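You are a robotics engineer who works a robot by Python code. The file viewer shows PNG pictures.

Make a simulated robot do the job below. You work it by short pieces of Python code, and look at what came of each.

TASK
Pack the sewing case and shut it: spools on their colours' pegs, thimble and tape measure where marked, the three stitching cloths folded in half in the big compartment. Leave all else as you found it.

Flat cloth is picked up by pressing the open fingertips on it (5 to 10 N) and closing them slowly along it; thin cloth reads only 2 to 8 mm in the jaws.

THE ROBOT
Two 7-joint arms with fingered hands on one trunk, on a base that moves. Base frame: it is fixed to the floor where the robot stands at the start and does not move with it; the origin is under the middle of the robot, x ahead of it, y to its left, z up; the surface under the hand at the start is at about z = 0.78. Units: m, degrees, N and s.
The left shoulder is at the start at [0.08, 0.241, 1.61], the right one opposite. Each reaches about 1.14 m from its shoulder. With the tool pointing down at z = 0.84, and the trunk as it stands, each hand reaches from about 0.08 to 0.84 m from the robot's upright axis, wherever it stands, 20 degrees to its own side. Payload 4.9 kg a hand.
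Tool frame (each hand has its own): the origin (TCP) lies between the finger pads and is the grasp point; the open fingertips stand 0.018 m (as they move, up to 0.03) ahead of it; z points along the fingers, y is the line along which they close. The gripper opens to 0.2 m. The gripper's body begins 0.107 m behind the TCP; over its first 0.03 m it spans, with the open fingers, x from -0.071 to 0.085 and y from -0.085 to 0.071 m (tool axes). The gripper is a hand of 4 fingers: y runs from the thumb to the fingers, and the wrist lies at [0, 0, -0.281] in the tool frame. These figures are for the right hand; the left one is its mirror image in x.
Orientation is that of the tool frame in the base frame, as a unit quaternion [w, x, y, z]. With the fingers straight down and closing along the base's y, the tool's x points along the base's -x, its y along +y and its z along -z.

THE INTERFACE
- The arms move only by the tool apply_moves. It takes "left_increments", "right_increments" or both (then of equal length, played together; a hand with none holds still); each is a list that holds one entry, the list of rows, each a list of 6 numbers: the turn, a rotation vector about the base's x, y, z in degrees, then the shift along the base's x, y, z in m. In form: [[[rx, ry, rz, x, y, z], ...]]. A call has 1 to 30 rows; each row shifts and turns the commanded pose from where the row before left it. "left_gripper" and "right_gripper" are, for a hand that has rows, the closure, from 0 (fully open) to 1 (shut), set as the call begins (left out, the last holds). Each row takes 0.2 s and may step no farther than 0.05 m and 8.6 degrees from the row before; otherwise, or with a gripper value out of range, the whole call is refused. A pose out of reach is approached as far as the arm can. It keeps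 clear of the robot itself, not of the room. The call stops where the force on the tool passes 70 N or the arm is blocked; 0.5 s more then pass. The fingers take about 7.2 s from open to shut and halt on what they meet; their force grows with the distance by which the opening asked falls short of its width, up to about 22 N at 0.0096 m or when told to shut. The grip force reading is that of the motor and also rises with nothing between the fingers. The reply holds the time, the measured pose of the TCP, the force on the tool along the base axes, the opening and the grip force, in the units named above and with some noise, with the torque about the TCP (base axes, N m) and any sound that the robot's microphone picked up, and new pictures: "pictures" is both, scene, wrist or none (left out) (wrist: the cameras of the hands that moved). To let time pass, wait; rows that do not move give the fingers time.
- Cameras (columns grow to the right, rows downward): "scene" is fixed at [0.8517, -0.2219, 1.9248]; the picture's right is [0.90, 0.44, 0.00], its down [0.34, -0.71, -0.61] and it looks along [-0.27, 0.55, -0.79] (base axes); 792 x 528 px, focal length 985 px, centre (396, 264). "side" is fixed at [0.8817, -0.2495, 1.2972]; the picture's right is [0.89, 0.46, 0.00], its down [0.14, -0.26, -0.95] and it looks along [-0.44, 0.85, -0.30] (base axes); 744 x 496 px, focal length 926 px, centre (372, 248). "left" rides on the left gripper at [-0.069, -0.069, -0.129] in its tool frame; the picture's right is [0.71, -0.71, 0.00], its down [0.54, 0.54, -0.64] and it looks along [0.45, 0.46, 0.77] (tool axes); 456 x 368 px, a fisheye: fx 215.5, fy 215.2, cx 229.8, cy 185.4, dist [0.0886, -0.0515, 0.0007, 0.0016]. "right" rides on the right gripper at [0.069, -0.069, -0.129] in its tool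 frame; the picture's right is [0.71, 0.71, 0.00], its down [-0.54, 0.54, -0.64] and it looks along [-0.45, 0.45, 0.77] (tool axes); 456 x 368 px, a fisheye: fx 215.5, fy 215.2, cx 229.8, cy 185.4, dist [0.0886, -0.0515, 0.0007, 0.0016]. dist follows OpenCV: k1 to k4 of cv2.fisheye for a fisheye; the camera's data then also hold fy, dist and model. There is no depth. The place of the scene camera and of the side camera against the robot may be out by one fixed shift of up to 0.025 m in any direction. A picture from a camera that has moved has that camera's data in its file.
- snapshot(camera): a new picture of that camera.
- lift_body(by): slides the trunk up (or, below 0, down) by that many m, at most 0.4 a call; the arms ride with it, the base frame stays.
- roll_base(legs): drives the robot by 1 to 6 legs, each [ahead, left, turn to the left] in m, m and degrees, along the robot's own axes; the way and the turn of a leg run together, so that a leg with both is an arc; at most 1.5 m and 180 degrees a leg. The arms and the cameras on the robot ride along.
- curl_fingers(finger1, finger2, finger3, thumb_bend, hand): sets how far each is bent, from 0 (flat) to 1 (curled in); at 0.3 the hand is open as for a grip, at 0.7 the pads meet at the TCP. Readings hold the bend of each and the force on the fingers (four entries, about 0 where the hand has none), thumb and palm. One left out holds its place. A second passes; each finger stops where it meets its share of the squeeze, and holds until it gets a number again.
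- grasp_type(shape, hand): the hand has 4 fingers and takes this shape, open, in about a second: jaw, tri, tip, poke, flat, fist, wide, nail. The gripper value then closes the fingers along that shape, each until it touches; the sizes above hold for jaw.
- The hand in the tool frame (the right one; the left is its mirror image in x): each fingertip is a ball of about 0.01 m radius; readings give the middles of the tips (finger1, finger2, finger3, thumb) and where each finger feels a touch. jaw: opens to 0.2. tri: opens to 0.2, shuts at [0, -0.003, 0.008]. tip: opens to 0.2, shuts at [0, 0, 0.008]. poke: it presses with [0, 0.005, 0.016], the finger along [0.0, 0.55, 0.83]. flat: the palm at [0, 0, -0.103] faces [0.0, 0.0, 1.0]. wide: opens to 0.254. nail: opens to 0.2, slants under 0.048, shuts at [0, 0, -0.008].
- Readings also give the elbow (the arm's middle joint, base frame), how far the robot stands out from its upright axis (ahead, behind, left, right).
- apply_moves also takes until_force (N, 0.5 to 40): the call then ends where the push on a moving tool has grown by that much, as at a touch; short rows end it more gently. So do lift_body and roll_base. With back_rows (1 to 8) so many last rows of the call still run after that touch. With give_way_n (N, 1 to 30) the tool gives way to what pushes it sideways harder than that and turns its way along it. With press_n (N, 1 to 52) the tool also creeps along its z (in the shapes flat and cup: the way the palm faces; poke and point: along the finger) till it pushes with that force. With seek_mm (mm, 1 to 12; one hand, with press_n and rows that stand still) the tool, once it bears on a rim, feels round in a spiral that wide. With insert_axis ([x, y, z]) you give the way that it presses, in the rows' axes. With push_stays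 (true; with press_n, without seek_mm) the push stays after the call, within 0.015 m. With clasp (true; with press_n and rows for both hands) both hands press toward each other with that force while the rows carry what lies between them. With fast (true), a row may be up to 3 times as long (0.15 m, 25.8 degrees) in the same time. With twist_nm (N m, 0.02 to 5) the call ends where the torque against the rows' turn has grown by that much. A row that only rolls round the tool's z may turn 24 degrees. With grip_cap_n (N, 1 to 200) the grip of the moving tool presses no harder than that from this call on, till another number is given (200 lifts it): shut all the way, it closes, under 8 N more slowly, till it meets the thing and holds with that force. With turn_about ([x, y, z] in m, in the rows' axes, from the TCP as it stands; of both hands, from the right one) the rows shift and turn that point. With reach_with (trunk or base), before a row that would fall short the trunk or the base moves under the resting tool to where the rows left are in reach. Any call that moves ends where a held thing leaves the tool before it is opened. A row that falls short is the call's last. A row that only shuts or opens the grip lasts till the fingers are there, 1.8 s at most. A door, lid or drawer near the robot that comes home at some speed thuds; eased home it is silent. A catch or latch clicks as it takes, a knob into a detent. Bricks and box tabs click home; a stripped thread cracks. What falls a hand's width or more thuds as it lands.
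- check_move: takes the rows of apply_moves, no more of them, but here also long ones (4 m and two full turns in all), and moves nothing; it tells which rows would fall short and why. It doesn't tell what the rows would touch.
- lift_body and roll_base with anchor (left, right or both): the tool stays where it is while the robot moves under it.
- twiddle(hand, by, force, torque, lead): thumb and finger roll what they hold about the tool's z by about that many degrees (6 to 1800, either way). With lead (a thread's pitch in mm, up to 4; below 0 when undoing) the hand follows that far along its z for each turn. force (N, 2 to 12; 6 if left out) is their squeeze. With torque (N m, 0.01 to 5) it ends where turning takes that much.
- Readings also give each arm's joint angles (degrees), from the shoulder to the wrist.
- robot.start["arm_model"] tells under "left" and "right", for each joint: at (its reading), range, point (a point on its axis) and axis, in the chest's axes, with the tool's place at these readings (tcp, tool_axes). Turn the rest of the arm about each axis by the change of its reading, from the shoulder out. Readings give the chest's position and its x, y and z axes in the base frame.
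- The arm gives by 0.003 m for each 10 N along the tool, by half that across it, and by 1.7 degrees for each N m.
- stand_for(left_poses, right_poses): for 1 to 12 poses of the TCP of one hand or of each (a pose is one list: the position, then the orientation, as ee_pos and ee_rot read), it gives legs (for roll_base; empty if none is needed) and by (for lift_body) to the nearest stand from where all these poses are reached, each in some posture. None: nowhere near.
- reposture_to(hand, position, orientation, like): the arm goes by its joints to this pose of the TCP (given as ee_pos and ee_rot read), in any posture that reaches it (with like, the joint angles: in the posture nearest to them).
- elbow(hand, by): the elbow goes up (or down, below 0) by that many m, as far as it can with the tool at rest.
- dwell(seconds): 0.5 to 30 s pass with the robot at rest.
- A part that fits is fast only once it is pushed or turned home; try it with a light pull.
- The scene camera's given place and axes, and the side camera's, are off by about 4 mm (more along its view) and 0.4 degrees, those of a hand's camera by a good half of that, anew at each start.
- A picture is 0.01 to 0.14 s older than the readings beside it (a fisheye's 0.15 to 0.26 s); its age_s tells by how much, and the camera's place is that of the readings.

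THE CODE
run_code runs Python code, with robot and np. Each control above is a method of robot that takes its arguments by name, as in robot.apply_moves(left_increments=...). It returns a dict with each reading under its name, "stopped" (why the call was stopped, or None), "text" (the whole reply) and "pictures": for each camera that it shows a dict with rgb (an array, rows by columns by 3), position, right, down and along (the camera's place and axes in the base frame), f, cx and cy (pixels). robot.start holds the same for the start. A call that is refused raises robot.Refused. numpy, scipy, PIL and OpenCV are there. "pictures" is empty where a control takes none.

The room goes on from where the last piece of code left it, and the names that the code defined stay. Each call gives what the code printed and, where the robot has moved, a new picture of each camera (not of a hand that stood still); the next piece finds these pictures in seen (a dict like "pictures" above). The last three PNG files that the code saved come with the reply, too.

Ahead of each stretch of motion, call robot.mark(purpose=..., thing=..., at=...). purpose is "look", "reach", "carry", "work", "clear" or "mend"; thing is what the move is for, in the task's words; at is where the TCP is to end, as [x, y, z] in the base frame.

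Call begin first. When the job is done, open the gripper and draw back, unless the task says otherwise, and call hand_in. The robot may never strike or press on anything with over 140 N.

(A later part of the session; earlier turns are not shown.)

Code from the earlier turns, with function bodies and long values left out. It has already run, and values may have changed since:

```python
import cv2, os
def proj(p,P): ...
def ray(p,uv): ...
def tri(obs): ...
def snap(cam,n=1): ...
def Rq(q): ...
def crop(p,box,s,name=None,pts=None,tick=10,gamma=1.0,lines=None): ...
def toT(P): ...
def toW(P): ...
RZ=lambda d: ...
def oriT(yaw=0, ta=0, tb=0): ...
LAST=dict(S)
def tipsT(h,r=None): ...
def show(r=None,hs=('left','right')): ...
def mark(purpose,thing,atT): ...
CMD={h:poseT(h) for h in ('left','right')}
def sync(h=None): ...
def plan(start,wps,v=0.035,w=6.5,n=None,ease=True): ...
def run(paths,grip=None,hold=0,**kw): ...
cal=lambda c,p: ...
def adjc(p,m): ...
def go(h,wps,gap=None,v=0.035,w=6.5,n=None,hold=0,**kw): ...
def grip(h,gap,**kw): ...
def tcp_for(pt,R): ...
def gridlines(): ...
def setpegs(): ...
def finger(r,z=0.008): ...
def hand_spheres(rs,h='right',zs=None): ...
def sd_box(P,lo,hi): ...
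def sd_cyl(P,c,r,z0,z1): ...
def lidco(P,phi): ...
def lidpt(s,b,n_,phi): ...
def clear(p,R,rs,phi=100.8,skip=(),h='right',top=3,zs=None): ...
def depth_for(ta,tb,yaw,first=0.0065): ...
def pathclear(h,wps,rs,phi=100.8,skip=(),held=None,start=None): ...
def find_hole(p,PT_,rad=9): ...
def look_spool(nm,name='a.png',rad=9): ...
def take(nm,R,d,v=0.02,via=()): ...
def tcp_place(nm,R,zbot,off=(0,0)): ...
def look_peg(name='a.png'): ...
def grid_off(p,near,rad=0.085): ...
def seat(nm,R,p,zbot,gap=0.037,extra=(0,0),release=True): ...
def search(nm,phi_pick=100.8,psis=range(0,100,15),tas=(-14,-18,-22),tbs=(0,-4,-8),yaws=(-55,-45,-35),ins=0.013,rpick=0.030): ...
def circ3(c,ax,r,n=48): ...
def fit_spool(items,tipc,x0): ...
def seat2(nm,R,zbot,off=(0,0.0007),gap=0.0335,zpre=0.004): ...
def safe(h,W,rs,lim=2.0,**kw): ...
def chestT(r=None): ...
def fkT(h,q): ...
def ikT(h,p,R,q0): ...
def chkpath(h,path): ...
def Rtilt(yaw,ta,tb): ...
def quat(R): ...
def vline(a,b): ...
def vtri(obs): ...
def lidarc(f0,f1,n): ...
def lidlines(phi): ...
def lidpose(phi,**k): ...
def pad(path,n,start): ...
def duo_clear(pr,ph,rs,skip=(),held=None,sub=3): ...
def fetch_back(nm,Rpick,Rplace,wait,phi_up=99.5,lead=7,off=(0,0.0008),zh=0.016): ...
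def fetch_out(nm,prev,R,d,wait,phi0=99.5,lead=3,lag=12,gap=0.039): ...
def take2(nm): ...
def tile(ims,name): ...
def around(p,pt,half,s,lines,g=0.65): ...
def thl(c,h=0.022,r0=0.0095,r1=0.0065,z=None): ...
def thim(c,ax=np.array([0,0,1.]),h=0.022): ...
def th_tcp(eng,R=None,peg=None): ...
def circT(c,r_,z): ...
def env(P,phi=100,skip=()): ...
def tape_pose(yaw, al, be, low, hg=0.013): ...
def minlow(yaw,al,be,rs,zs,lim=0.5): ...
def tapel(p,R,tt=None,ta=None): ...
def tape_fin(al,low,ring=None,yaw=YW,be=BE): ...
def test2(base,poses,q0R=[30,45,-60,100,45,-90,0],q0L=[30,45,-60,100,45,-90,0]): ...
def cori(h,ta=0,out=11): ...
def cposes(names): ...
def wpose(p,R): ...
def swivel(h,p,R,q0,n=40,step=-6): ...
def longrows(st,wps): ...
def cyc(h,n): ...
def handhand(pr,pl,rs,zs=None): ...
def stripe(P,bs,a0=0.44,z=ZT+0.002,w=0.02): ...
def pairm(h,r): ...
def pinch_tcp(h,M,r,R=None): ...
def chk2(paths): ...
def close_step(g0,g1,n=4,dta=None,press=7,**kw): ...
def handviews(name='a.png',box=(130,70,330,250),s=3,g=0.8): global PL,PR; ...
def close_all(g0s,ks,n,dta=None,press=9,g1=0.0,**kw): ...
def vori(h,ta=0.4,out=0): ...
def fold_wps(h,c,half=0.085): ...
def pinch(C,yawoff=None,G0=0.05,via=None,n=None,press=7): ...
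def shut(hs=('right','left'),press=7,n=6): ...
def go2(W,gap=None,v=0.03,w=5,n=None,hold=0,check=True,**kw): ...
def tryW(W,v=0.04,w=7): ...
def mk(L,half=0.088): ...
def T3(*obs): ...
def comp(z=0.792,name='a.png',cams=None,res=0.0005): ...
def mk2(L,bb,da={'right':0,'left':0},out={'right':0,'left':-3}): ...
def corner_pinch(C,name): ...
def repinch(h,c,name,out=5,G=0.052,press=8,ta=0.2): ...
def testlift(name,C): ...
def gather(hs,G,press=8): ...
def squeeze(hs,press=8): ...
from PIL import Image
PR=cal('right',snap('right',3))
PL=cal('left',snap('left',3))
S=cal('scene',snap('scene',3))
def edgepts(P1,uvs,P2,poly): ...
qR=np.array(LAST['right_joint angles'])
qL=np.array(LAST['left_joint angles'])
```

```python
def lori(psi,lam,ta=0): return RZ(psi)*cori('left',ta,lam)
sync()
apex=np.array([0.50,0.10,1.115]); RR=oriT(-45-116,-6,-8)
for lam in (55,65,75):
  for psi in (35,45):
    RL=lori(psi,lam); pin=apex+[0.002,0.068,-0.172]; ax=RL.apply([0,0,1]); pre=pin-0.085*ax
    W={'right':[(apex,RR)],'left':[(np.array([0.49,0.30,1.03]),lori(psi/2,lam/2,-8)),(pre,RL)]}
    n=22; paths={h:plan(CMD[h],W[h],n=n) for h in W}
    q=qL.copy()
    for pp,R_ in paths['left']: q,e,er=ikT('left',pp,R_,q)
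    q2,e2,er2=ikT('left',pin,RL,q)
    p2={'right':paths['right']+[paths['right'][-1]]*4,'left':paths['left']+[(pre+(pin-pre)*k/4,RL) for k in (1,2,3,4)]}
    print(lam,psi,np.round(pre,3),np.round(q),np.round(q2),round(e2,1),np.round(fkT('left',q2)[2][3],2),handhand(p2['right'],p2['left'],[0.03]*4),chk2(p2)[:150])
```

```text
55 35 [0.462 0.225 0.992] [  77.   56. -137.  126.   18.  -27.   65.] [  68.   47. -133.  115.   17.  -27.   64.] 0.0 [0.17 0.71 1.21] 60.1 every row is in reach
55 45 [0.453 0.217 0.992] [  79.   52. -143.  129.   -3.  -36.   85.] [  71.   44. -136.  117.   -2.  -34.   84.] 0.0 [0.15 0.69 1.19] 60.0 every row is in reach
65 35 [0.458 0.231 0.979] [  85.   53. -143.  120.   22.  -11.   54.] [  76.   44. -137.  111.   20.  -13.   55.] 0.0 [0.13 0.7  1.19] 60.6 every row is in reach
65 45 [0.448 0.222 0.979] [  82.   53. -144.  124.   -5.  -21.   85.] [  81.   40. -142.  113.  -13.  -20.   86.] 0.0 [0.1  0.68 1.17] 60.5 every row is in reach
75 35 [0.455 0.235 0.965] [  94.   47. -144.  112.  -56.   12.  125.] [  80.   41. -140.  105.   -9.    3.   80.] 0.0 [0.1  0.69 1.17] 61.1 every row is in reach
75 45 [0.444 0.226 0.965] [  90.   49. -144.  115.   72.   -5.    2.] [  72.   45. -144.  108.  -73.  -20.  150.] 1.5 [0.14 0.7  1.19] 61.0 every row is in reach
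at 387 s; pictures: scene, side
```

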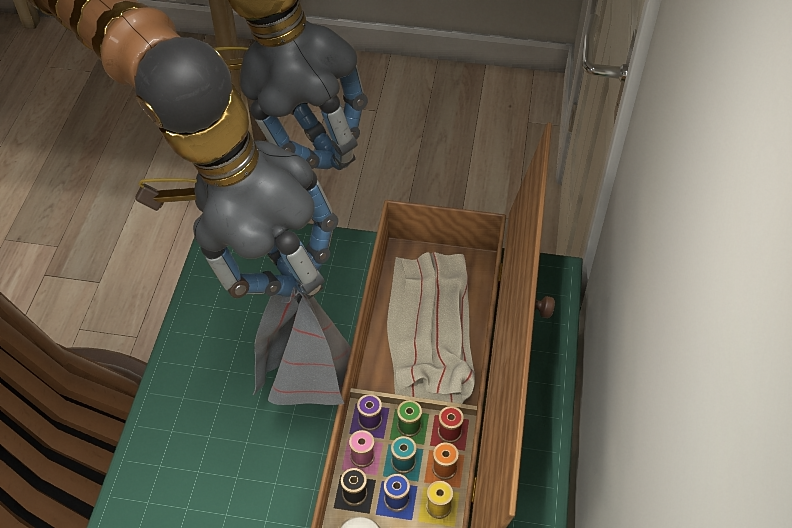

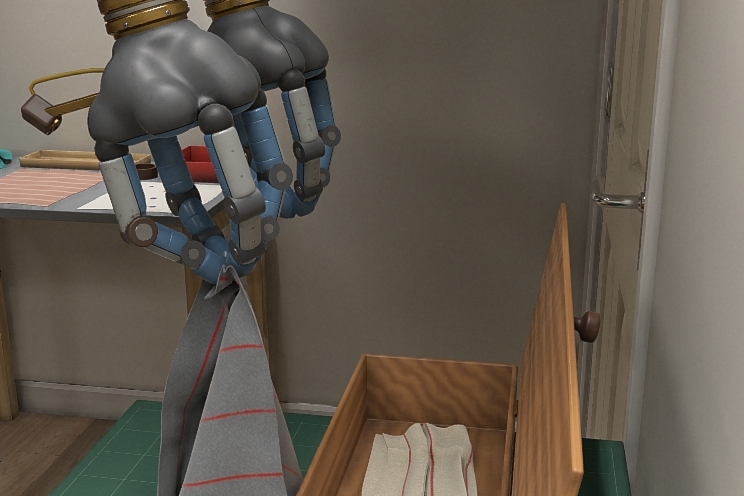

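```python
sync()
RL=lori(43,57); pin=apex+[0.002,0.068,-0.172]; ax=RL.apply([0,0,1]); pre=pin-0.09*ax
W={'right':[(apex,RR)],'left':[(np.array([0.49,0.30,1.03]),lori(21,28,-8)),(pre,RL)]}
paths={h:plan(CMD[h],W[h],n=22) for h in W}
print(chk2(paths))
mark('mend','gray stitching cloth (free corner)',pre)
r=run(paths,{'left':0.07},hold=3); show(r)
print(r['right_finger_gap'],r['right_gripper_force'])
```

```text
every row is in reach
t 394.2 stopped None base [-0.0447, 0.1651, 22.6] chest z 1.5303 
  left [0.4509 0.223  0.9928] zax [ 0.566 -0.613 -0.551] F [-3.2 -1.5  1.8] gap 0.072 gf 0.0 ff [0.0, 0.0, 0.0, 0.1, 0.0, 0.0] q [  97.   44. -145.  129.   17.  -34.   52.] elb [0.02 0.7  1.18]
  right [0.4998 0.1    1.1139] zax [ 0.099  0.134 -0.986] F [-0.2 -0.9 -0.5] gap 0.0218 gf 22.1 ff [0.1, 0.1, 0.0, 0.1, 0.1, 0.0] q [-75.  86. 110. 135. -63. -82.  13.] elb [0.22 0.37 1.49]
0.0218 22.1
at 394 s; pictures: scene, right, left, side
```

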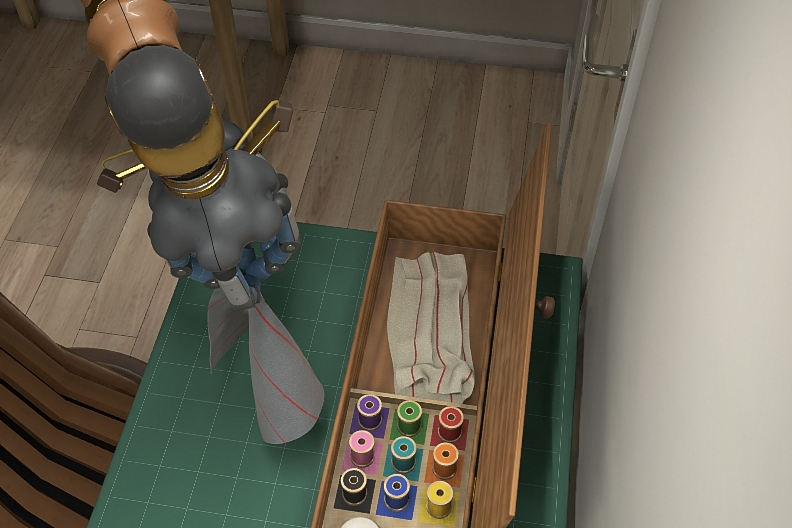

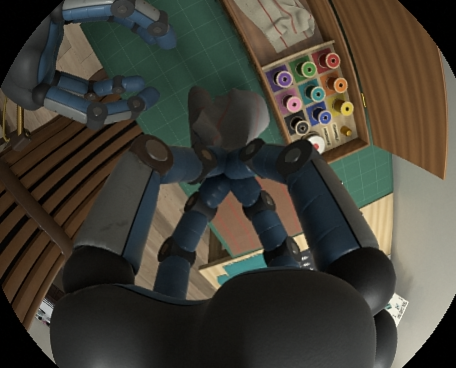

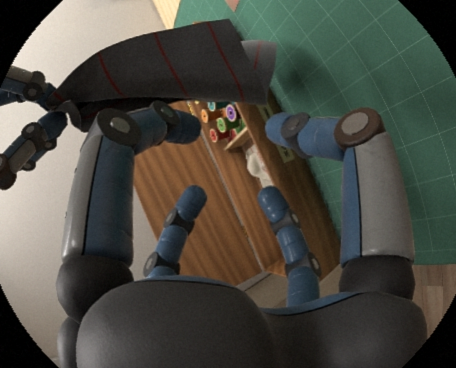

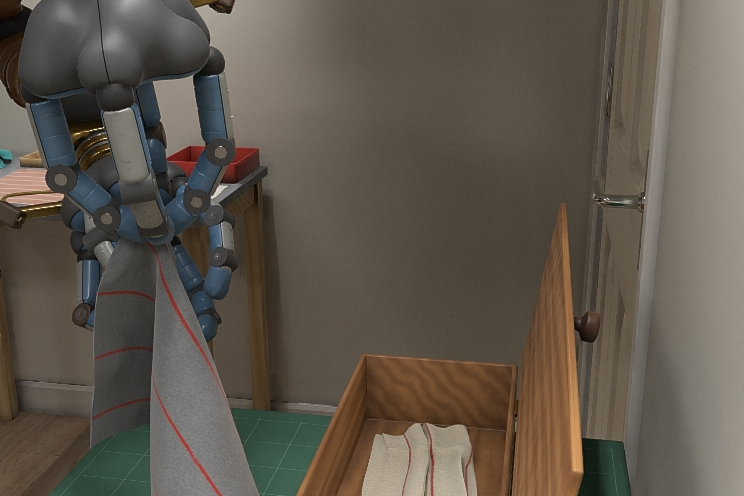

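```python
import time
time.sleep(1.5)
PR=cal('right',snap('right',3)); PL=cal('left',snap('left',3)); S=cal('scene',snap('scene',3)); D_=cal('side',snap('side',3))
Image.fromarray(np.hstack([crop(PR,(160,60,300,190),5,gamma=0.6),crop(PL,(40,0,300,186),3.5,gamma=0.6)[:650]])).save('a.png')
Image.fromarray(np.hstack([crop(S,(190,270,350,460),4.5,gamma=0.7)[:850],crop(D_,(60,213,290,496),3,gamma=0.7)[:850] if False else cv2.resize(crop(D_,(60,213,290,496),3,gamma=0.7),(690,850))])).save('b.png')
```

```text
at 398 s; pictures: a.png, b.png
```

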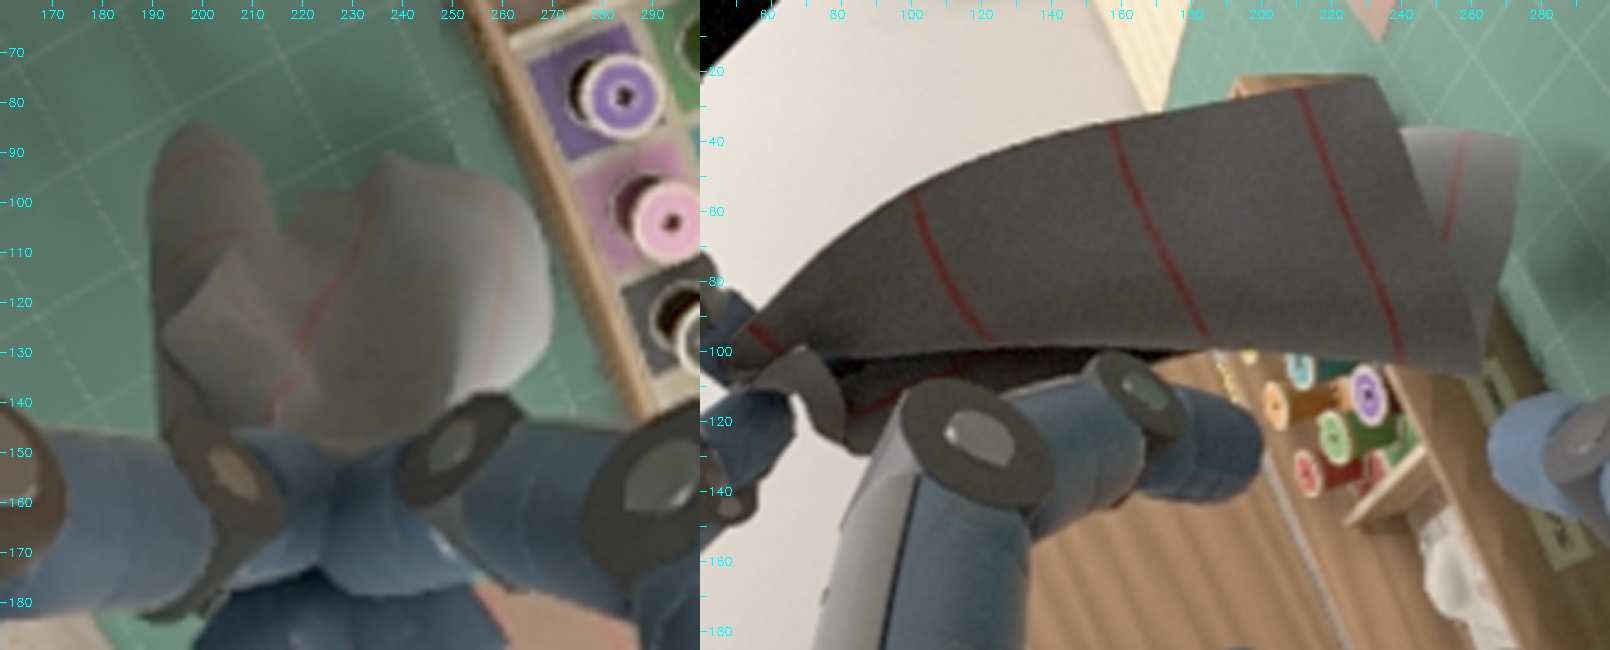

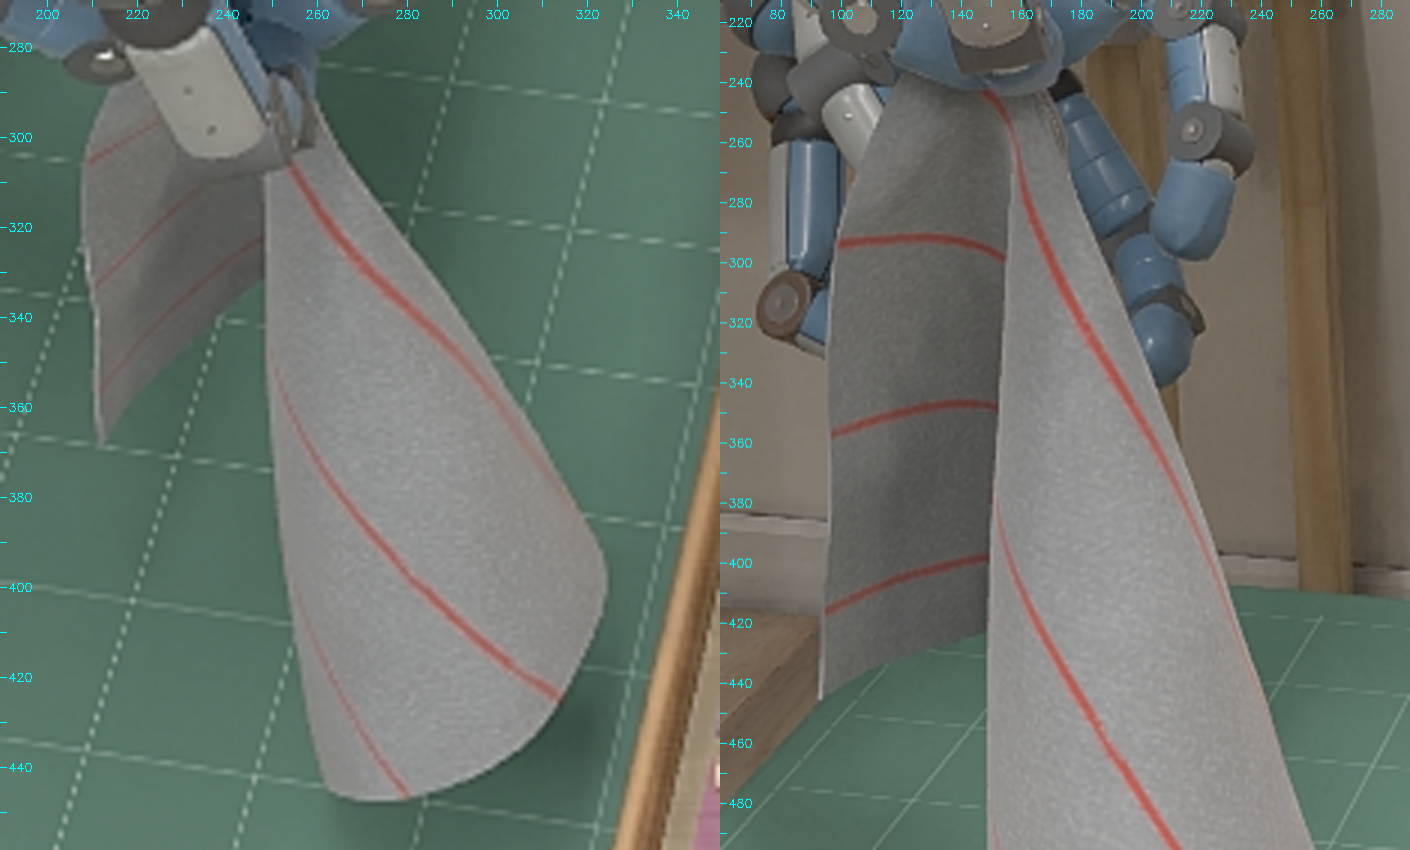

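```python
def atz(P,uv,z):
    d=ray(P,uv); return toT(P['position']+d*(z-P['position'][2])/d[2])
for nm,uv,z in [('corner',(218.5,98),0.905),('s1',(233,97),0.908),('bump',(237,90),0.90),('e',(254,94),0.893),('s2',(261,100),0.885),('e',(270,122),0.87),('rightflap fold',(198,84),0.895),('edge',(216,104),0.94),('edge',(215,108),0.98)]:
    print(nm,np.round(atz(PR,uv,z),3))
print('far right corner'); T3((S,(211.5,368.5)),(D_,(92.5,445)),(PL,(231,21.5)))
print('stripe2 end');T3((S,(313.5,425)),(PL,(258,38)))
print(np.round(toT(PR['position']),3),np.round(toT(PL['position']),3))
print(np.round(tipsT('left'),3))
P=[atz(PR,(218.5,98),z) for z in (0.88,0.90,0.92)]
print(np.round(proj(PL,toW(np.array(P))),1),np.round(proj(S,toW(np.array(P))),1),np.round(proj(D_,toW(np.array(P))),1))
```

```text
corner [0.502 0.131 0.905]
s1 [0.523 0.122 0.908]
bump [0.534 0.129 0.9  ]
e [0.557 0.11  0.893]
s2 [0.564 0.094 0.885]
e [0.565 0.046 0.87 ]
rightflap fold [0.482 0.165 0.895]
edge [0.497 0.128 0.94 ]
edge [0.498 0.13  0.98 ]
far right corner
[0.4379 0.0857 0.9331] [[-0.6  0.4]
 [-1.5  0.3]
 [-0.3  1.8]]
stripe2 end
[0.5305 0.0602 0.8372] [[-23.5  13. ]
 [ -4.7  20. ]]
[0.529 0.17  1.262] [0.308 0.237 1.065]
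[[0.443 0.185 1.015]
 [0.491 0.227 1.015]
 [0.468 0.253 0.962]
 [0.42  0.21  0.962]]
[[261.1  84.6]
 [248.8  88.6]
 [235.5  93.1]] [[275.3 369.5]
 [275.3 359.6]
 [275.4 349.4]] [[190.7 483.8]
 [191.9 461.2]
 [193.1 438.3]]
at 398 s; pictures: none, as the robot has not moved
```

```python
sync()
RR2=oriT(-45-116,5,17)
paths={'right':plan(CMD['right'],[(apex+[0,-0.005,0],RR2)],n=8)}
print(handhand(paths['right'],[CMD['left']]*8,[0.04]*4),chk2(paths))
mark('mend','gray stitching cloth (free corner)',apex)
r=run(paths,hold=3); show(r)
time.sleep(2)
def views4(bR=(150,20,300,170),bL=(40,0,300,186),bS=(190,270,350,460),bD=(60,213,290,496)):
    global PR,PL,S,D_
    PR=cal('right',snap('right',3)); PL=cal('left',snap('left',3)); S=cal('scene',snap('scene',3)); D_=cal('side',snap('side',3))
    def H(ims):
        h=max(i.shape[0] for i in ims); return np.hstack([np.pad(i,((0,h-i.shape[0]),(0,0),(0,0))) for i in ims])
    Image.fromarray(H([crop(PR,bR,4.5,gamma=0.6),crop(PL,bL,3.5,gamma=0.6)])).save('a.png')
    Image.fromarray(H([crop(S,bS,4.5,gamma=0.7),crop(D_,bD,3,gamma=0.7)])).save('b.png')
views4()
```

```text
76.0 every row is in reach
t 400.8 stopped None base [-0.0447, 0.1651, 22.6] chest z 1.5297 
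  left [0.4509 0.2231 0.9928] zax [ 0.567 -0.612 -0.551] F [-3.  -2.2  1.4] gap 0.072 gf 0.1 ff [0.1, 0.1, 0.1, 0.1, 0.0, 0.1] q [  96.   44. -145.  129.   17.  -34.   52.] elb [0.02 0.7  1.18]
  right [0.5002 0.0955 1.1149] zax [-0.079 -0.284 -0.955] F [-1.4 -0.4 -1.3] gap 0.0218 gf 22.1 ff [0.0, 0.0, 0.1, 0.0, 0.1, 0.1] q [-83.  73. 100. 121. -87. -86.  38.] elb [0.15 0.36 1.39]
at 402 s; pictures: scene, right, side, a.png, b.png
```

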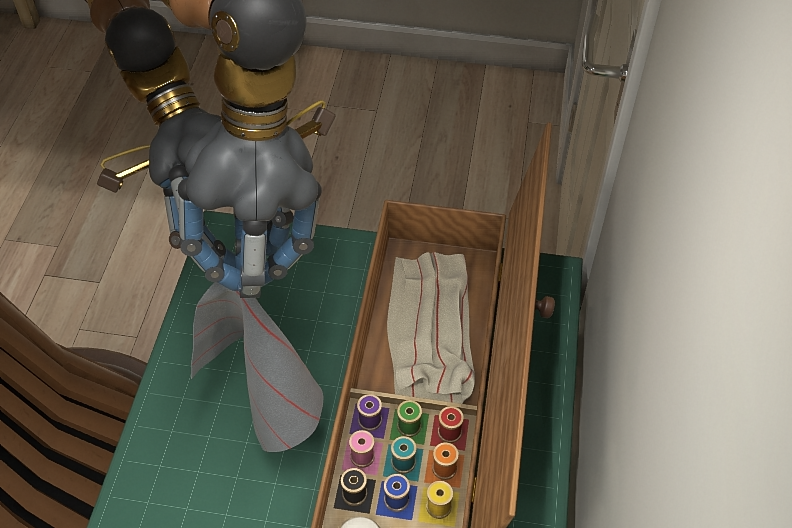

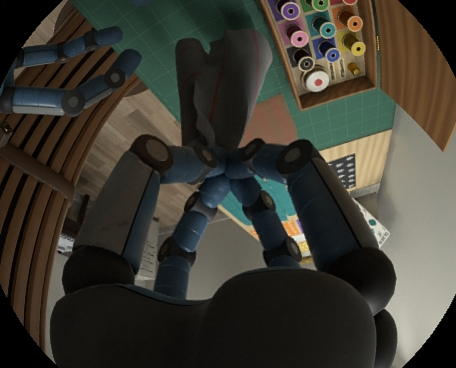

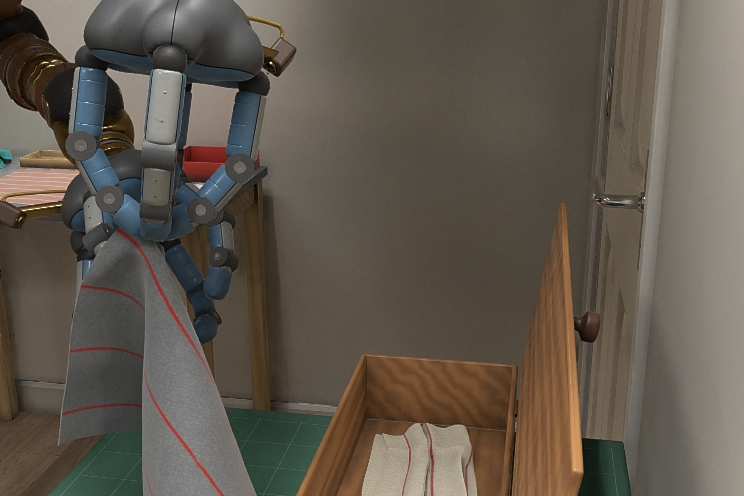

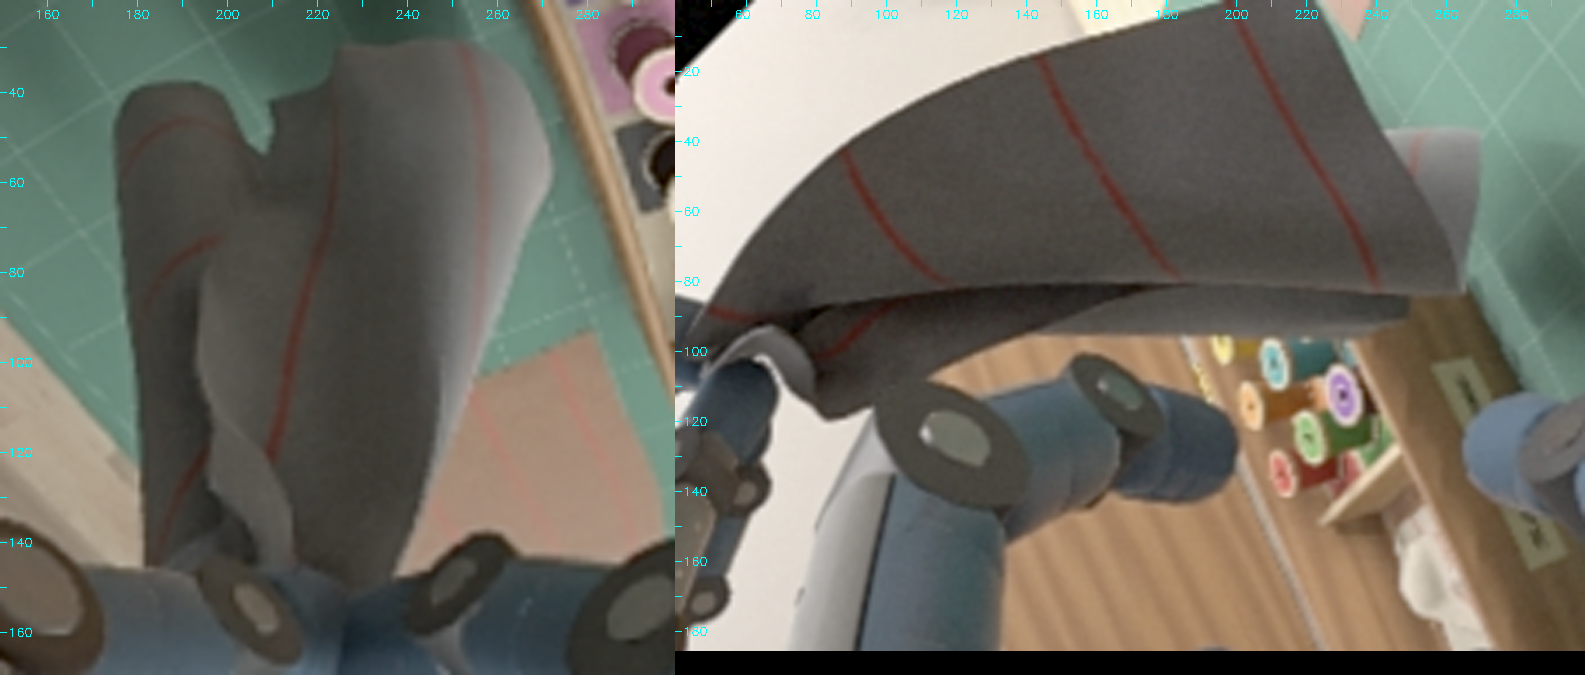

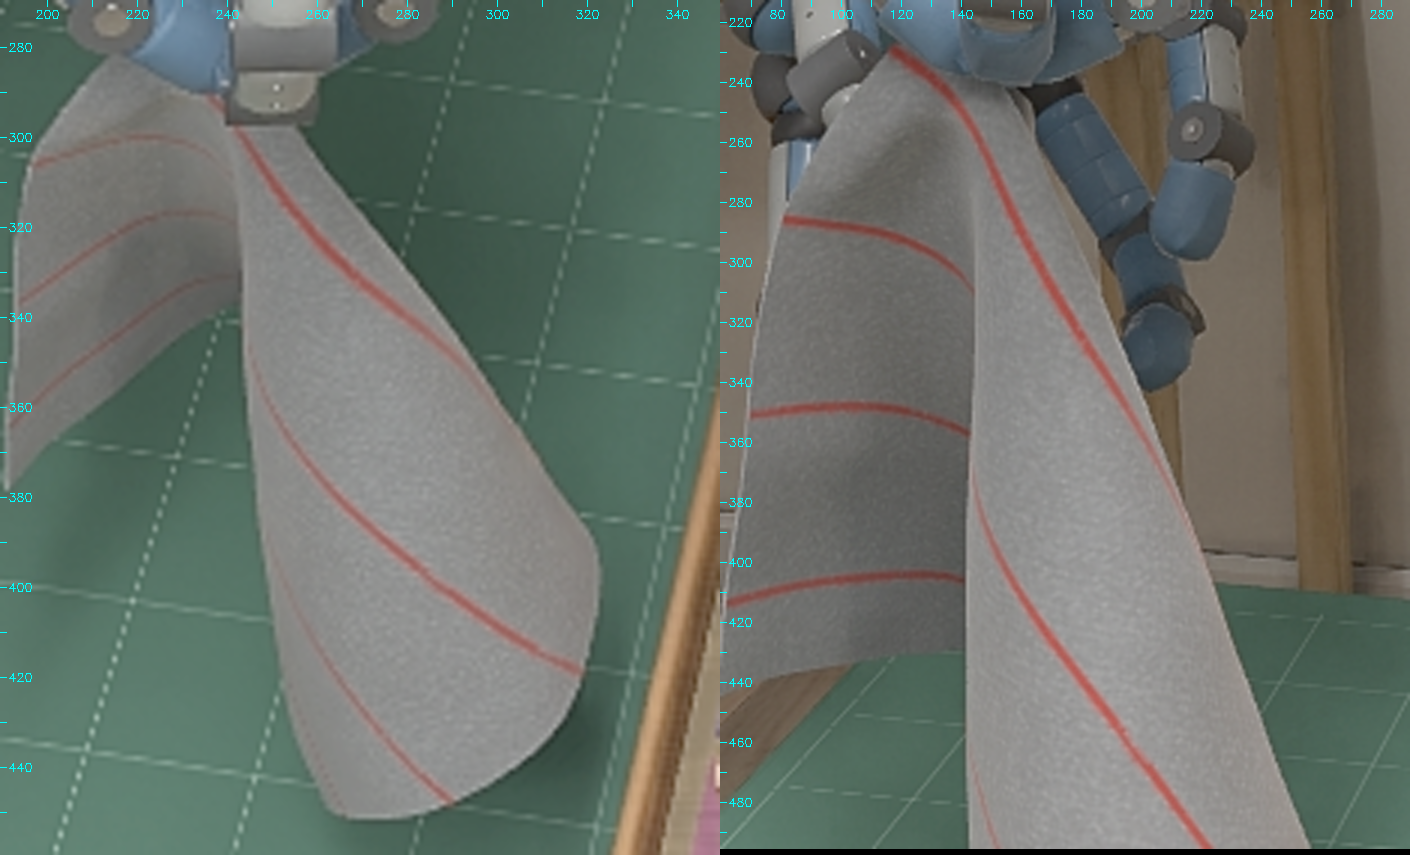

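```python
Image.fromarray(np.hstack([crop(PR,(165,20,280,155),7,gamma=0.5),crop(PL,(60,60,260,140),4.5,gamma=0.5)[:945] if False else np.zeros((945,1,3),np.uint8)])).save('a.png')
Image.fromarray(crop(PL,(40,60,280,140),6.5,gamma=0.45)).save('b.png')
print('near edge'); edgepts(PL,[(95,116),(110,108),(125,101),(140,95.5),(160,88),(176,82.5)],PR,[(209,42),(210,52),(207,58),(200,68),(195,80),(193.5,92),(194,103),(198,113),(205,120),(211,128),(214,140)])
print('far right corner'); T3((S,(190.5,378.5)),(D_,(58,444)))
print('stripe ends on right flap edge')
T3((S,(191.5,364.5)),(D_,(61,413)),(PL,(200,5)))
T3((S,(193.5,337)),(D_,(69.5,350.5)),(PL,(143,16)))
T3((S,(196.5,306.5)),(D_,(80.5,285.5)),(PL,(88,41)))
print('fold bottom'); T3((PR,(190,37.5)),(PL,(265,82)))
print('stripe on fold'); T3((PR,(193,46)),(PL,(240.5,82.5)))
print('bump'); T3((PR,(226,29.5)),(PL,(249,90)))
for z in (0.89,0.90,0.91,0.92): print(np.round(atz(PR,(209,42),z),3))
print(np.round(toT(PR['position']),3))
```

```text
near edge
(95, 116) [0.4912 0.1257 1.074 ] 0.0
(110, 108) [0.4855 0.1259 1.0589] 0.0
(125, 101) [0.4821 0.1254 1.0445] 0.0
(140, 95.5) [0.4804 0.1249 1.0303] 0.0
(160, 88) [0.4787 0.123  1.0108] 0.1
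(176, 82.5) [0.4778 0.1212 0.9944] 0.0
far right corner
[0.4228 0.063  0.9452] [[ 0.7 -0.2]
 [-1.2  0.2]]
stripe ends on right flap edge
[0.4248 0.0711 0.9657] [[ 0.4 -1.3]
 [ 0.6  2. ]
 [-0.8 -1.3]]
[0.4341 0.0743 1.0174] [[-0.3  0. ]
 [-1.4  0.7]
 [-0.3  1.6]]
[0.4435 0.0825 1.066 ] [[-0.2  0.3]
 [-1.9  0.9]
 [-0.4  2.1]]
fold bottom
[0.4733 0.1407 0.8983] [[0.1 0.2]
 [0.2 0.3]]
stripe on fold
[0.4774 0.1351 0.9266] [[0.1 0.5]
 [0.4 0.6]]
bump
[0.5208 0.1226 0.8842] [[0.1 0.7]
 [0.4 0.7]]
[0.491 0.119 0.89 ]
[0.493 0.122 0.9  ]
[0.495 0.125 0.91 ]
[0.497 0.129 0.92 ]
[0.553 0.219 1.213]
at 402 s; pictures: a.png, b.png
```

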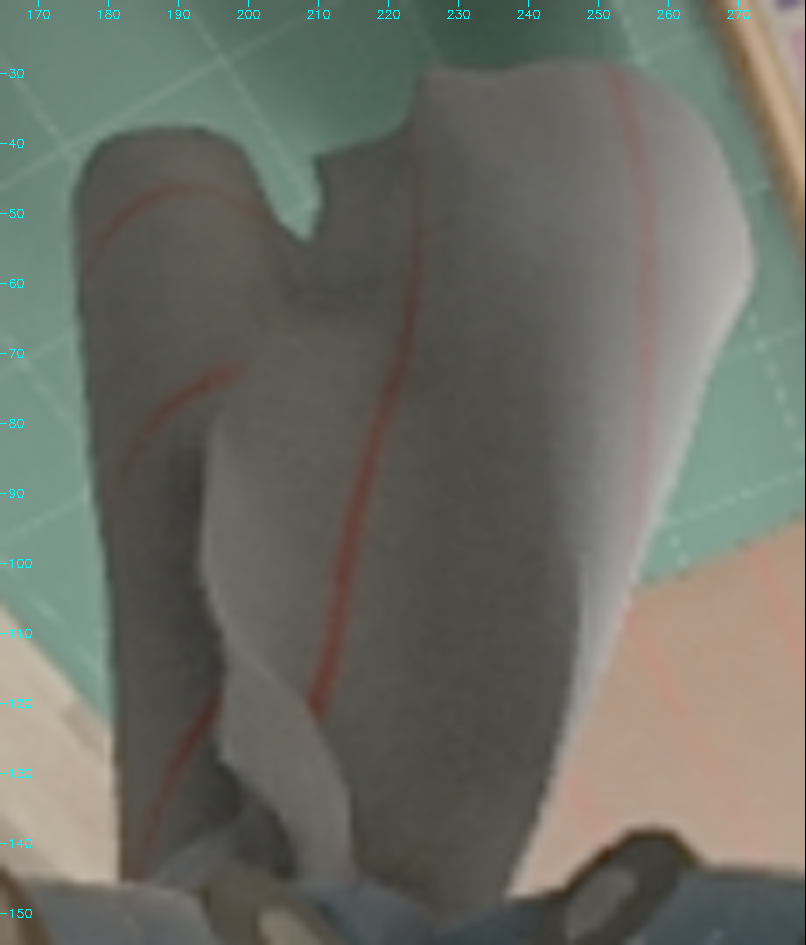

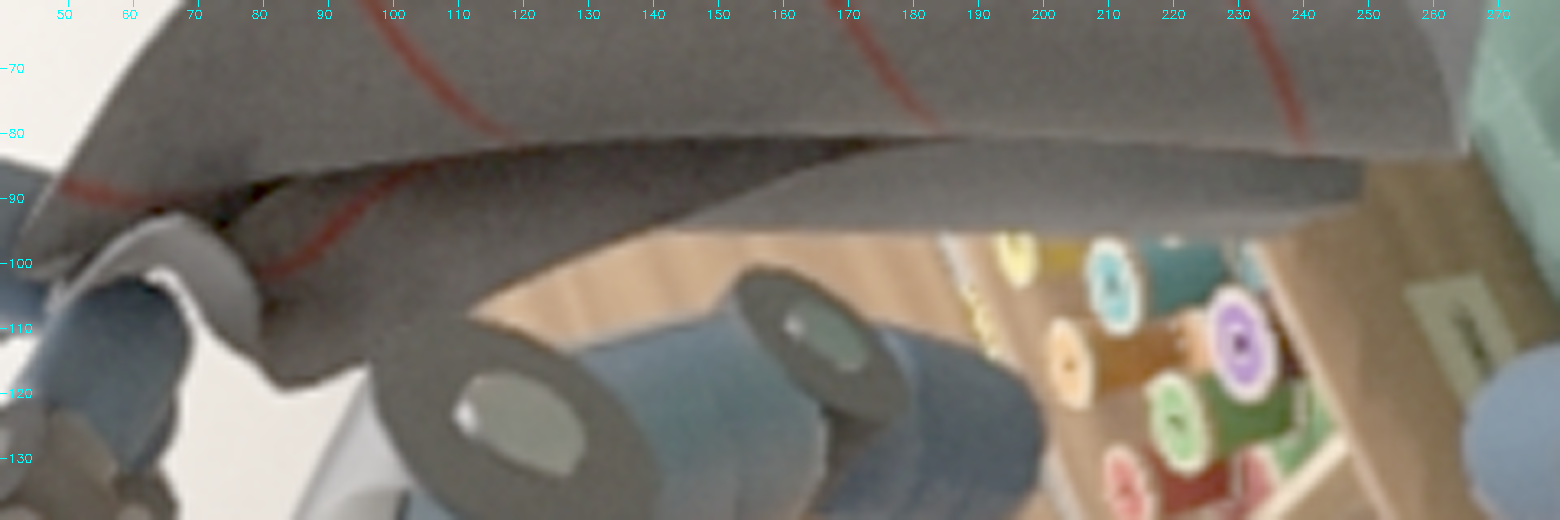

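```python
print('far edge'); edgepts(S,[(198,371),(208,363),(220,353),(232,343)],D_,[(58,444),(70,439),(90,434.5),(110,431.5),(130,429.5),(141,429)])
print('stripe4'); edgepts(S,[(200,358),(210,349.5),(222,339),(232,333)],D_,[(61,413),(75,409),(90,406),(110,404),(125,403.5),(141,405)])
sync()
qR=np.array(LAST['right_joint angles']); qL=np.array(LAST['left_joint angles'])
RS=[0.013]*4
for yaw in (-45-180,-45-210,-45-225):
    q=qR.copy(); print('yaw',yaw)
    st=CMD['right']
    for p,ta,tb in [((0.52,0.085,1.135),10,-6),((0.62,0.196,1.12),-10,-2),((0.725,0.196,1.06),-25,-2),((0.73,0.196,1.0),-27,-2),((0.68,0.196,0.93),-10,0),((0.63,0.196,0.875),5,0),((0.66,0.196,0.86),-10,0),((0.695,0.196,0.832),-20,0)]:
        R=oriT(yaw,ta,tb)
        for pp,R_ in plan(st,[(np.array(p),R)],0.04,8): q,e,er=ikT('right',pp,R_,q)
        st=(np.array(p),R)
        print('  ',p,ta,np.round(q),round(e,1),round(er,1),clear(p,R,0.012,top=2))
```

```text
far edge
(198, 371) [0.4273 0.0745 0.9437] 0.0
(208, 363) [0.4345 0.089  0.94  ] 0.0
(220, 353) [0.4425 0.1088 0.9331] 0.0
(232, 343) [0.4502 0.1301 0.9243] 0.0
stripe4
(200, 358) [0.4327 0.0779 0.968 ] 0.0
(210, 349.5) [0.4393 0.0936 0.9635] 0.0
(222, 339) [0.4464 0.1151 0.9549] 0.0
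(232, 333) [0.4536 0.1294 0.948 ] 0.0
yaw -225
   (0.52, 0.085, 1.135) 10 [ -68.   76.   98.  121.  -78. -102.   86.] 0.0 0.0 [(220.9, 'lid', 6, -0.129), (231.0, 'wall', 6, -0.129)]
   (0.62, 0.196, 1.12) -10 [-78.  65.  89. 113. -61. -92. 109.] 0.0 0.0 [(160.6, 'lid', 0, -0.011), (171.7, 'knob', 0, -0.011)]
   (0.725, 0.196, 1.06) -25 [-74.  50.  84. 103. -43. -80. 119.] 0.0 0.0 [(44.7, 'lid', 0, 0.008), (53.3, 'knob', 0, 0.008)]
   (0.73, 0.196, 1.0) -27 [-63.  24.  55.  99. -23. -85. 143.] 0.0 0.0 [(29.0, 'lid', 0, -0.011), (37.6, 'knob', 0, -0.011)]
   (0.68, 0.196, 0.93) -10 [-25.  19.   7.  89.  -6. -99. 158.] 0.0 0.0 [(19.2, 'lid', 6, -0.129), (31.0, 'knob', 6, -0.129)]
   (0.63, 0.196, 0.875) 5 [ -22.   20.    3.   80.    1. -104.  160.] 0.0 0.0 [(15.7, 'front', 1, -0.011), (18.3, 'lid', 6, -0.129)]
   (0.66, 0.196, 0.86) -10 [-20.  15.  -2.  85.  -4. -91. 162.] 0.0 0.0 [(24.6, 'lid', 6, -0.129), (26.4, 'front', 1, -0.046)]
   (0.695, 0.196, 0.832) -20 [-19.  13.  -3.  81.  -9. -77. 164.] 0.0 0.0 [(12.8, 'lid', 6, -0.129), (14.3, 'div', 1, -0.046)]
yaw -255
   (0.52, 0.085, 1.135) 10 [ -67.   77.   99.  121.  -78. -100.  115.] 0.0 0.0 [(227.3, 'lid', 6, -0.129), (244.4, 'wall', 6, -0.129)]
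   (0.62, 0.196, 1.12) -10 [-78.  69.  93. 113. -64. -88. 137.] 0.0 0.0 [(155.2, 'lid', 3, -0.011), (167.0, 'knob', 3, -0.011)]
   (0.725, 0.196, 1.06) -25 [-74.  63.  95. 103. -50. -69. 139.] 0.0 0.0 [(41.3, 'lid', 3, -0.001), (51.7, 'knob', 3, 0.008)]
   (0.73, 0.196, 1.0) -27 [-72.  68. 107.  99. -49. -55. 132.] 0.0 0.0 [(23.2, 'lid', 3, -0.011), (33.7, 'knob', 3, -0.011)]
   (0.68, 0.196, 0.93) -10 [-70.  60. 101.  89. -56. -70. 144.] 0.0 0.0 [(30.1, 'lid', 6, -0.129), (41.8, 'knob', 6, -0.129)]
   (0.63, 0.196, 0.875) 5 [-66.  49.  91.  80. -50. -87. 154.] 0.0 0.0 [(11.3, 'front', 1, -0.001), (31.3, 'lid', 6, -0.129)]
   (0.66, 0.196, 0.86) -10 [-72.  51. 100.  85. -49. -69. 150.] 0.0 0.0 [(17.1, 'front', 1, -0.032), (28.3, 'div', 0, -0.011)]
   (0.695, 0.196, 0.832) -20 [-69.  58. 112.  81. -50. -48. 140.] 0.0 0.0 [(12.6, 'div', 0, -0.018), (19.7, 'back', 3, -0.032)]
yaw -270
   (0.52, 0.085, 1.135) 10 [ -67.   78.   99.  121.  -79. -100.  130.] 0.0 0.0 [(229.3, 'lid', 3, -0.046), (252.6, 'knob', 3, -0.046)]
   (0.62, 0.196, 1.12) -10 [-78.  71.  94. 113. -65. -86. 151.] 0.0 0.0 [(154.2, 'lid', 3, -0.011), (165.6, 'knob', 3, -0.011)]
   (0.725, 0.196, 1.06) -25 [-74.  67.  99. 103. -52. -66. 151.] 0.0 0.0 [(40.7, 'lid', 3, -0.001), (50.8, 'knob', 3, 0.003)]
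   (0.73, 0.196, 1.0) -27 [-71.  73. 111.  99. -51. -51. 142.] 0.0 0.0 [(22.3, 'lid', 3, -0.011), (31.2, 'knob', 3, -0.011)]
   (0.68, 0.196, 0.93) -10 [-69.  63. 104.  89. -59. -68. 157.] 0.0 0.0 [(41.9, 'lid', 3, -0.046), (60.3, 'knob', 6, -0.129)]
   (0.63, 0.196, 0.875) 5 [-65.  52.  95.  80. -54. -85. 167.] 0.0 0.0 [(10.7, 'front', 1, -0.001), (37.9, 'div', 0, 0.003)]
   (0.66, 0.196, 0.86) -10 [-70.  57. 106.  85. -53. -64. 160.] 0.0 0.0 [(15.8, 'front', 1, -0.032), (26.6, 'div', 0, -0.011)]
   (0.695, 0.196, 0.832) -20 [-66.  64. 119.  81. -54. -42. 149.] 0.0 0.0 [(10.2, 'div', 0, -0.018), (12.6, 'peg green', 0, -0.046)]
at 402 s; pictures: none, as the robot has not moved
```

```python
sync()
apex=np.array([0.525,0.085,1.14]); RR3=oriT(-269,12,-8)
RL=lori(48,60); pin=np.array([0.537,0.149,0.993]); ax=RL.apply([0,0,1]); pre=pin-0.12*ax
W={'right':[(apex,RR3)],'left':[(pre,RL)]}
paths={h:plan(CMD[h],W[h],n=18) for h in W}
print(np.round(pre,3),chk2(paths),handhand(paths['right'],paths['left'],[0.04]*4))
def rori(ta,tb=0,yaw=-260): return oriT(yaw,ta,tb)
WR=[(apex,RR3),(apex,RR3),(np.array([0.57,0.14,1.14]),rori(0,-5)),(np.array([0.62,0.196,1.13]),rori(-10,-2)),((0.725,0.196,1.08),rori(-25,-2)),((0.73,0.196,1.0),rori(-27,-2)),((0.68,0.196,0.93),rori(-10,0)),((0.635,0.196,0.875),rori(5,0)),((0.66,0.196,0.86),rori(-10,0)),((0.695,0.196,0.832),rori(-20,0))]
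WL=[(pre,RL),(pin,RL),(np.array([0.57,0.27,1.06]),lori(24,30)),(np.array([0.62,0.37,1.14]),cori('left',-10,2)),((0.725,0.37,1.09),cori('left',-25,2)),((0.73,0.37,1.01),cori('left',-27,2)),((0.68,0.37,0.94),cori('left',-10,0)),((0.635,0.37,0.88),cori('left',5,-3)),((0.67,0.37,0.86),cori('left',-10,-4)),((0.705,0.37,0.832),cori('left',-22,-5))]
WR=[(np.array(p),R) for p,R in WR]; WL=[(np.array(p),R) for p,R in WL]
print(robot.check_move(right_increments=[longrows(CMD['right'],WR)],left_increments=[longrows(CMD['left'],WL)])['text'].split('\n')[0])
for a_,b_ in zip(WR,WL): print(np.round(a_[0],3),handhand([a_],[b_],[0.012]*4),clear(*a_,0.012,top=1),clear(*b_,0.012,h='left',top=1))
```

```text
[0.46  0.219 1.053] every row is in reach 77.5
every row is in reach
[0.525 0.085 1.14 ] 119.1 [(225.3, 'lid', 3, -0.046)] [(199.5, 'front', 2, 0.008)]
[0.525 0.085 1.14 ] 73.8 [(225.3, 'lid', 3, -0.046)] [(110.5, 'front', 2, 0.008)]
[0.57 0.14 1.14] 63.7 [(202.8, 'lid', 3, -0.046)] [(170.9, 'front', 2, 0.008)]
[0.62  0.196 1.13 ] 46.5 [(159.9, 'lid', 3, -0.011)] [(170.1, 'lid', 2, 0.008)]
[0.725 0.196 1.08 ] 46.3 [(47.5, 'lid', 3, 0.008)] [(54.0, 'lid', 2, 0.008)]
[0.73  0.196 1.   ] 46.3 [(22.8, 'lid', 3, -0.011)] [(30.7, 'lid', 2, -0.011)]
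[0.68  0.196 0.93 ] 38.0 [(34.1, 'lid', 6, -0.129)] [(58.0, 'lid', 1, -0.046)]
[0.635 0.196 0.875] 30.9 [(14.1, 'front', 1, -0.011)] [(21.9, 'front', 0, -0.011)]
[0.66  0.196 0.86 ] 29.0 [(16.4, 'front', 1, -0.032)] [(25.4, 'lwall', 3, -0.025)]
[0.695 0.196 0.832] 27.7 [(11.6, 'div', 0, -0.018)] [(12.1, 'lwall', 3, -0.046)]
at 402 s; pictures: scene, side
```

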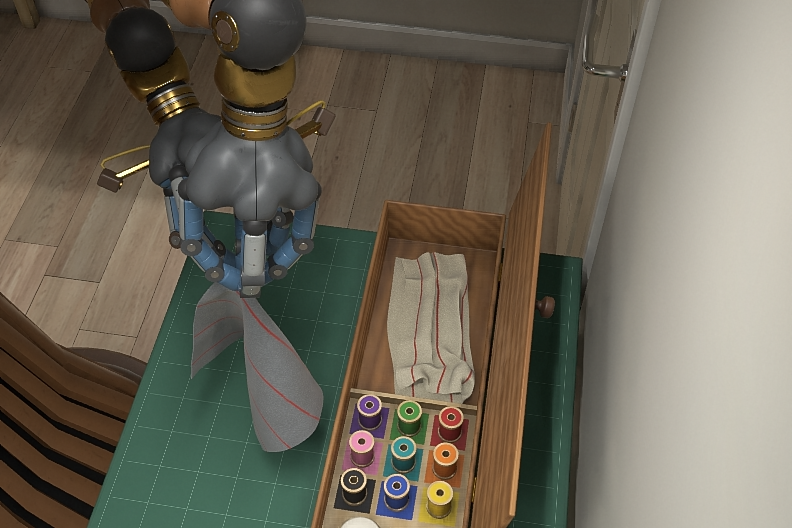

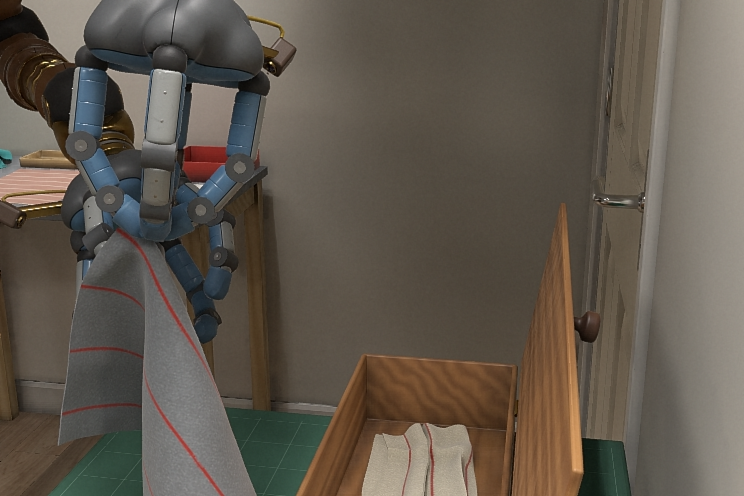

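```python
mark('mend','gray stitching cloth (free corner)',pre)
r=run(paths,{'left':0.062},hold=3); show(r)
time.sleep(2.5)
views4(bR=(150,20,300,200),bL=(40,0,300,200),bS=(190,240,350,430),bD=(60,180,290,470))
```

```text
t 405.8 stopped None base [-0.0447, 0.1651, 22.6] chest z 1.5301 
  left [0.4601 0.2188 1.0524] zax [ 0.645 -0.583 -0.494] F [-2.2 -2.2  1.2] gap 0.0601 gf 0.1 ff [0.0, 0.1, 0.0, 0.0, 0.1, 0.0] q [  90.   48. -144.  135.    0.  -37.   75.] elb [0.05 0.73 1.2 ]
  right [0.5239 0.0844 1.1397] zax [-0.211  0.137 -0.968] F [-0.   1.4  1.4] gap 0.0216 gf 22.1 ff [0.0, 0.1, 0.0, 0.1, 0.1, 0.1] q [-64.  84. 102. 120. -83. -96. 127.] elb [0.3  0.34 1.48]
at 407 s; pictures: scene, right, left, side, a.png, b.png
```

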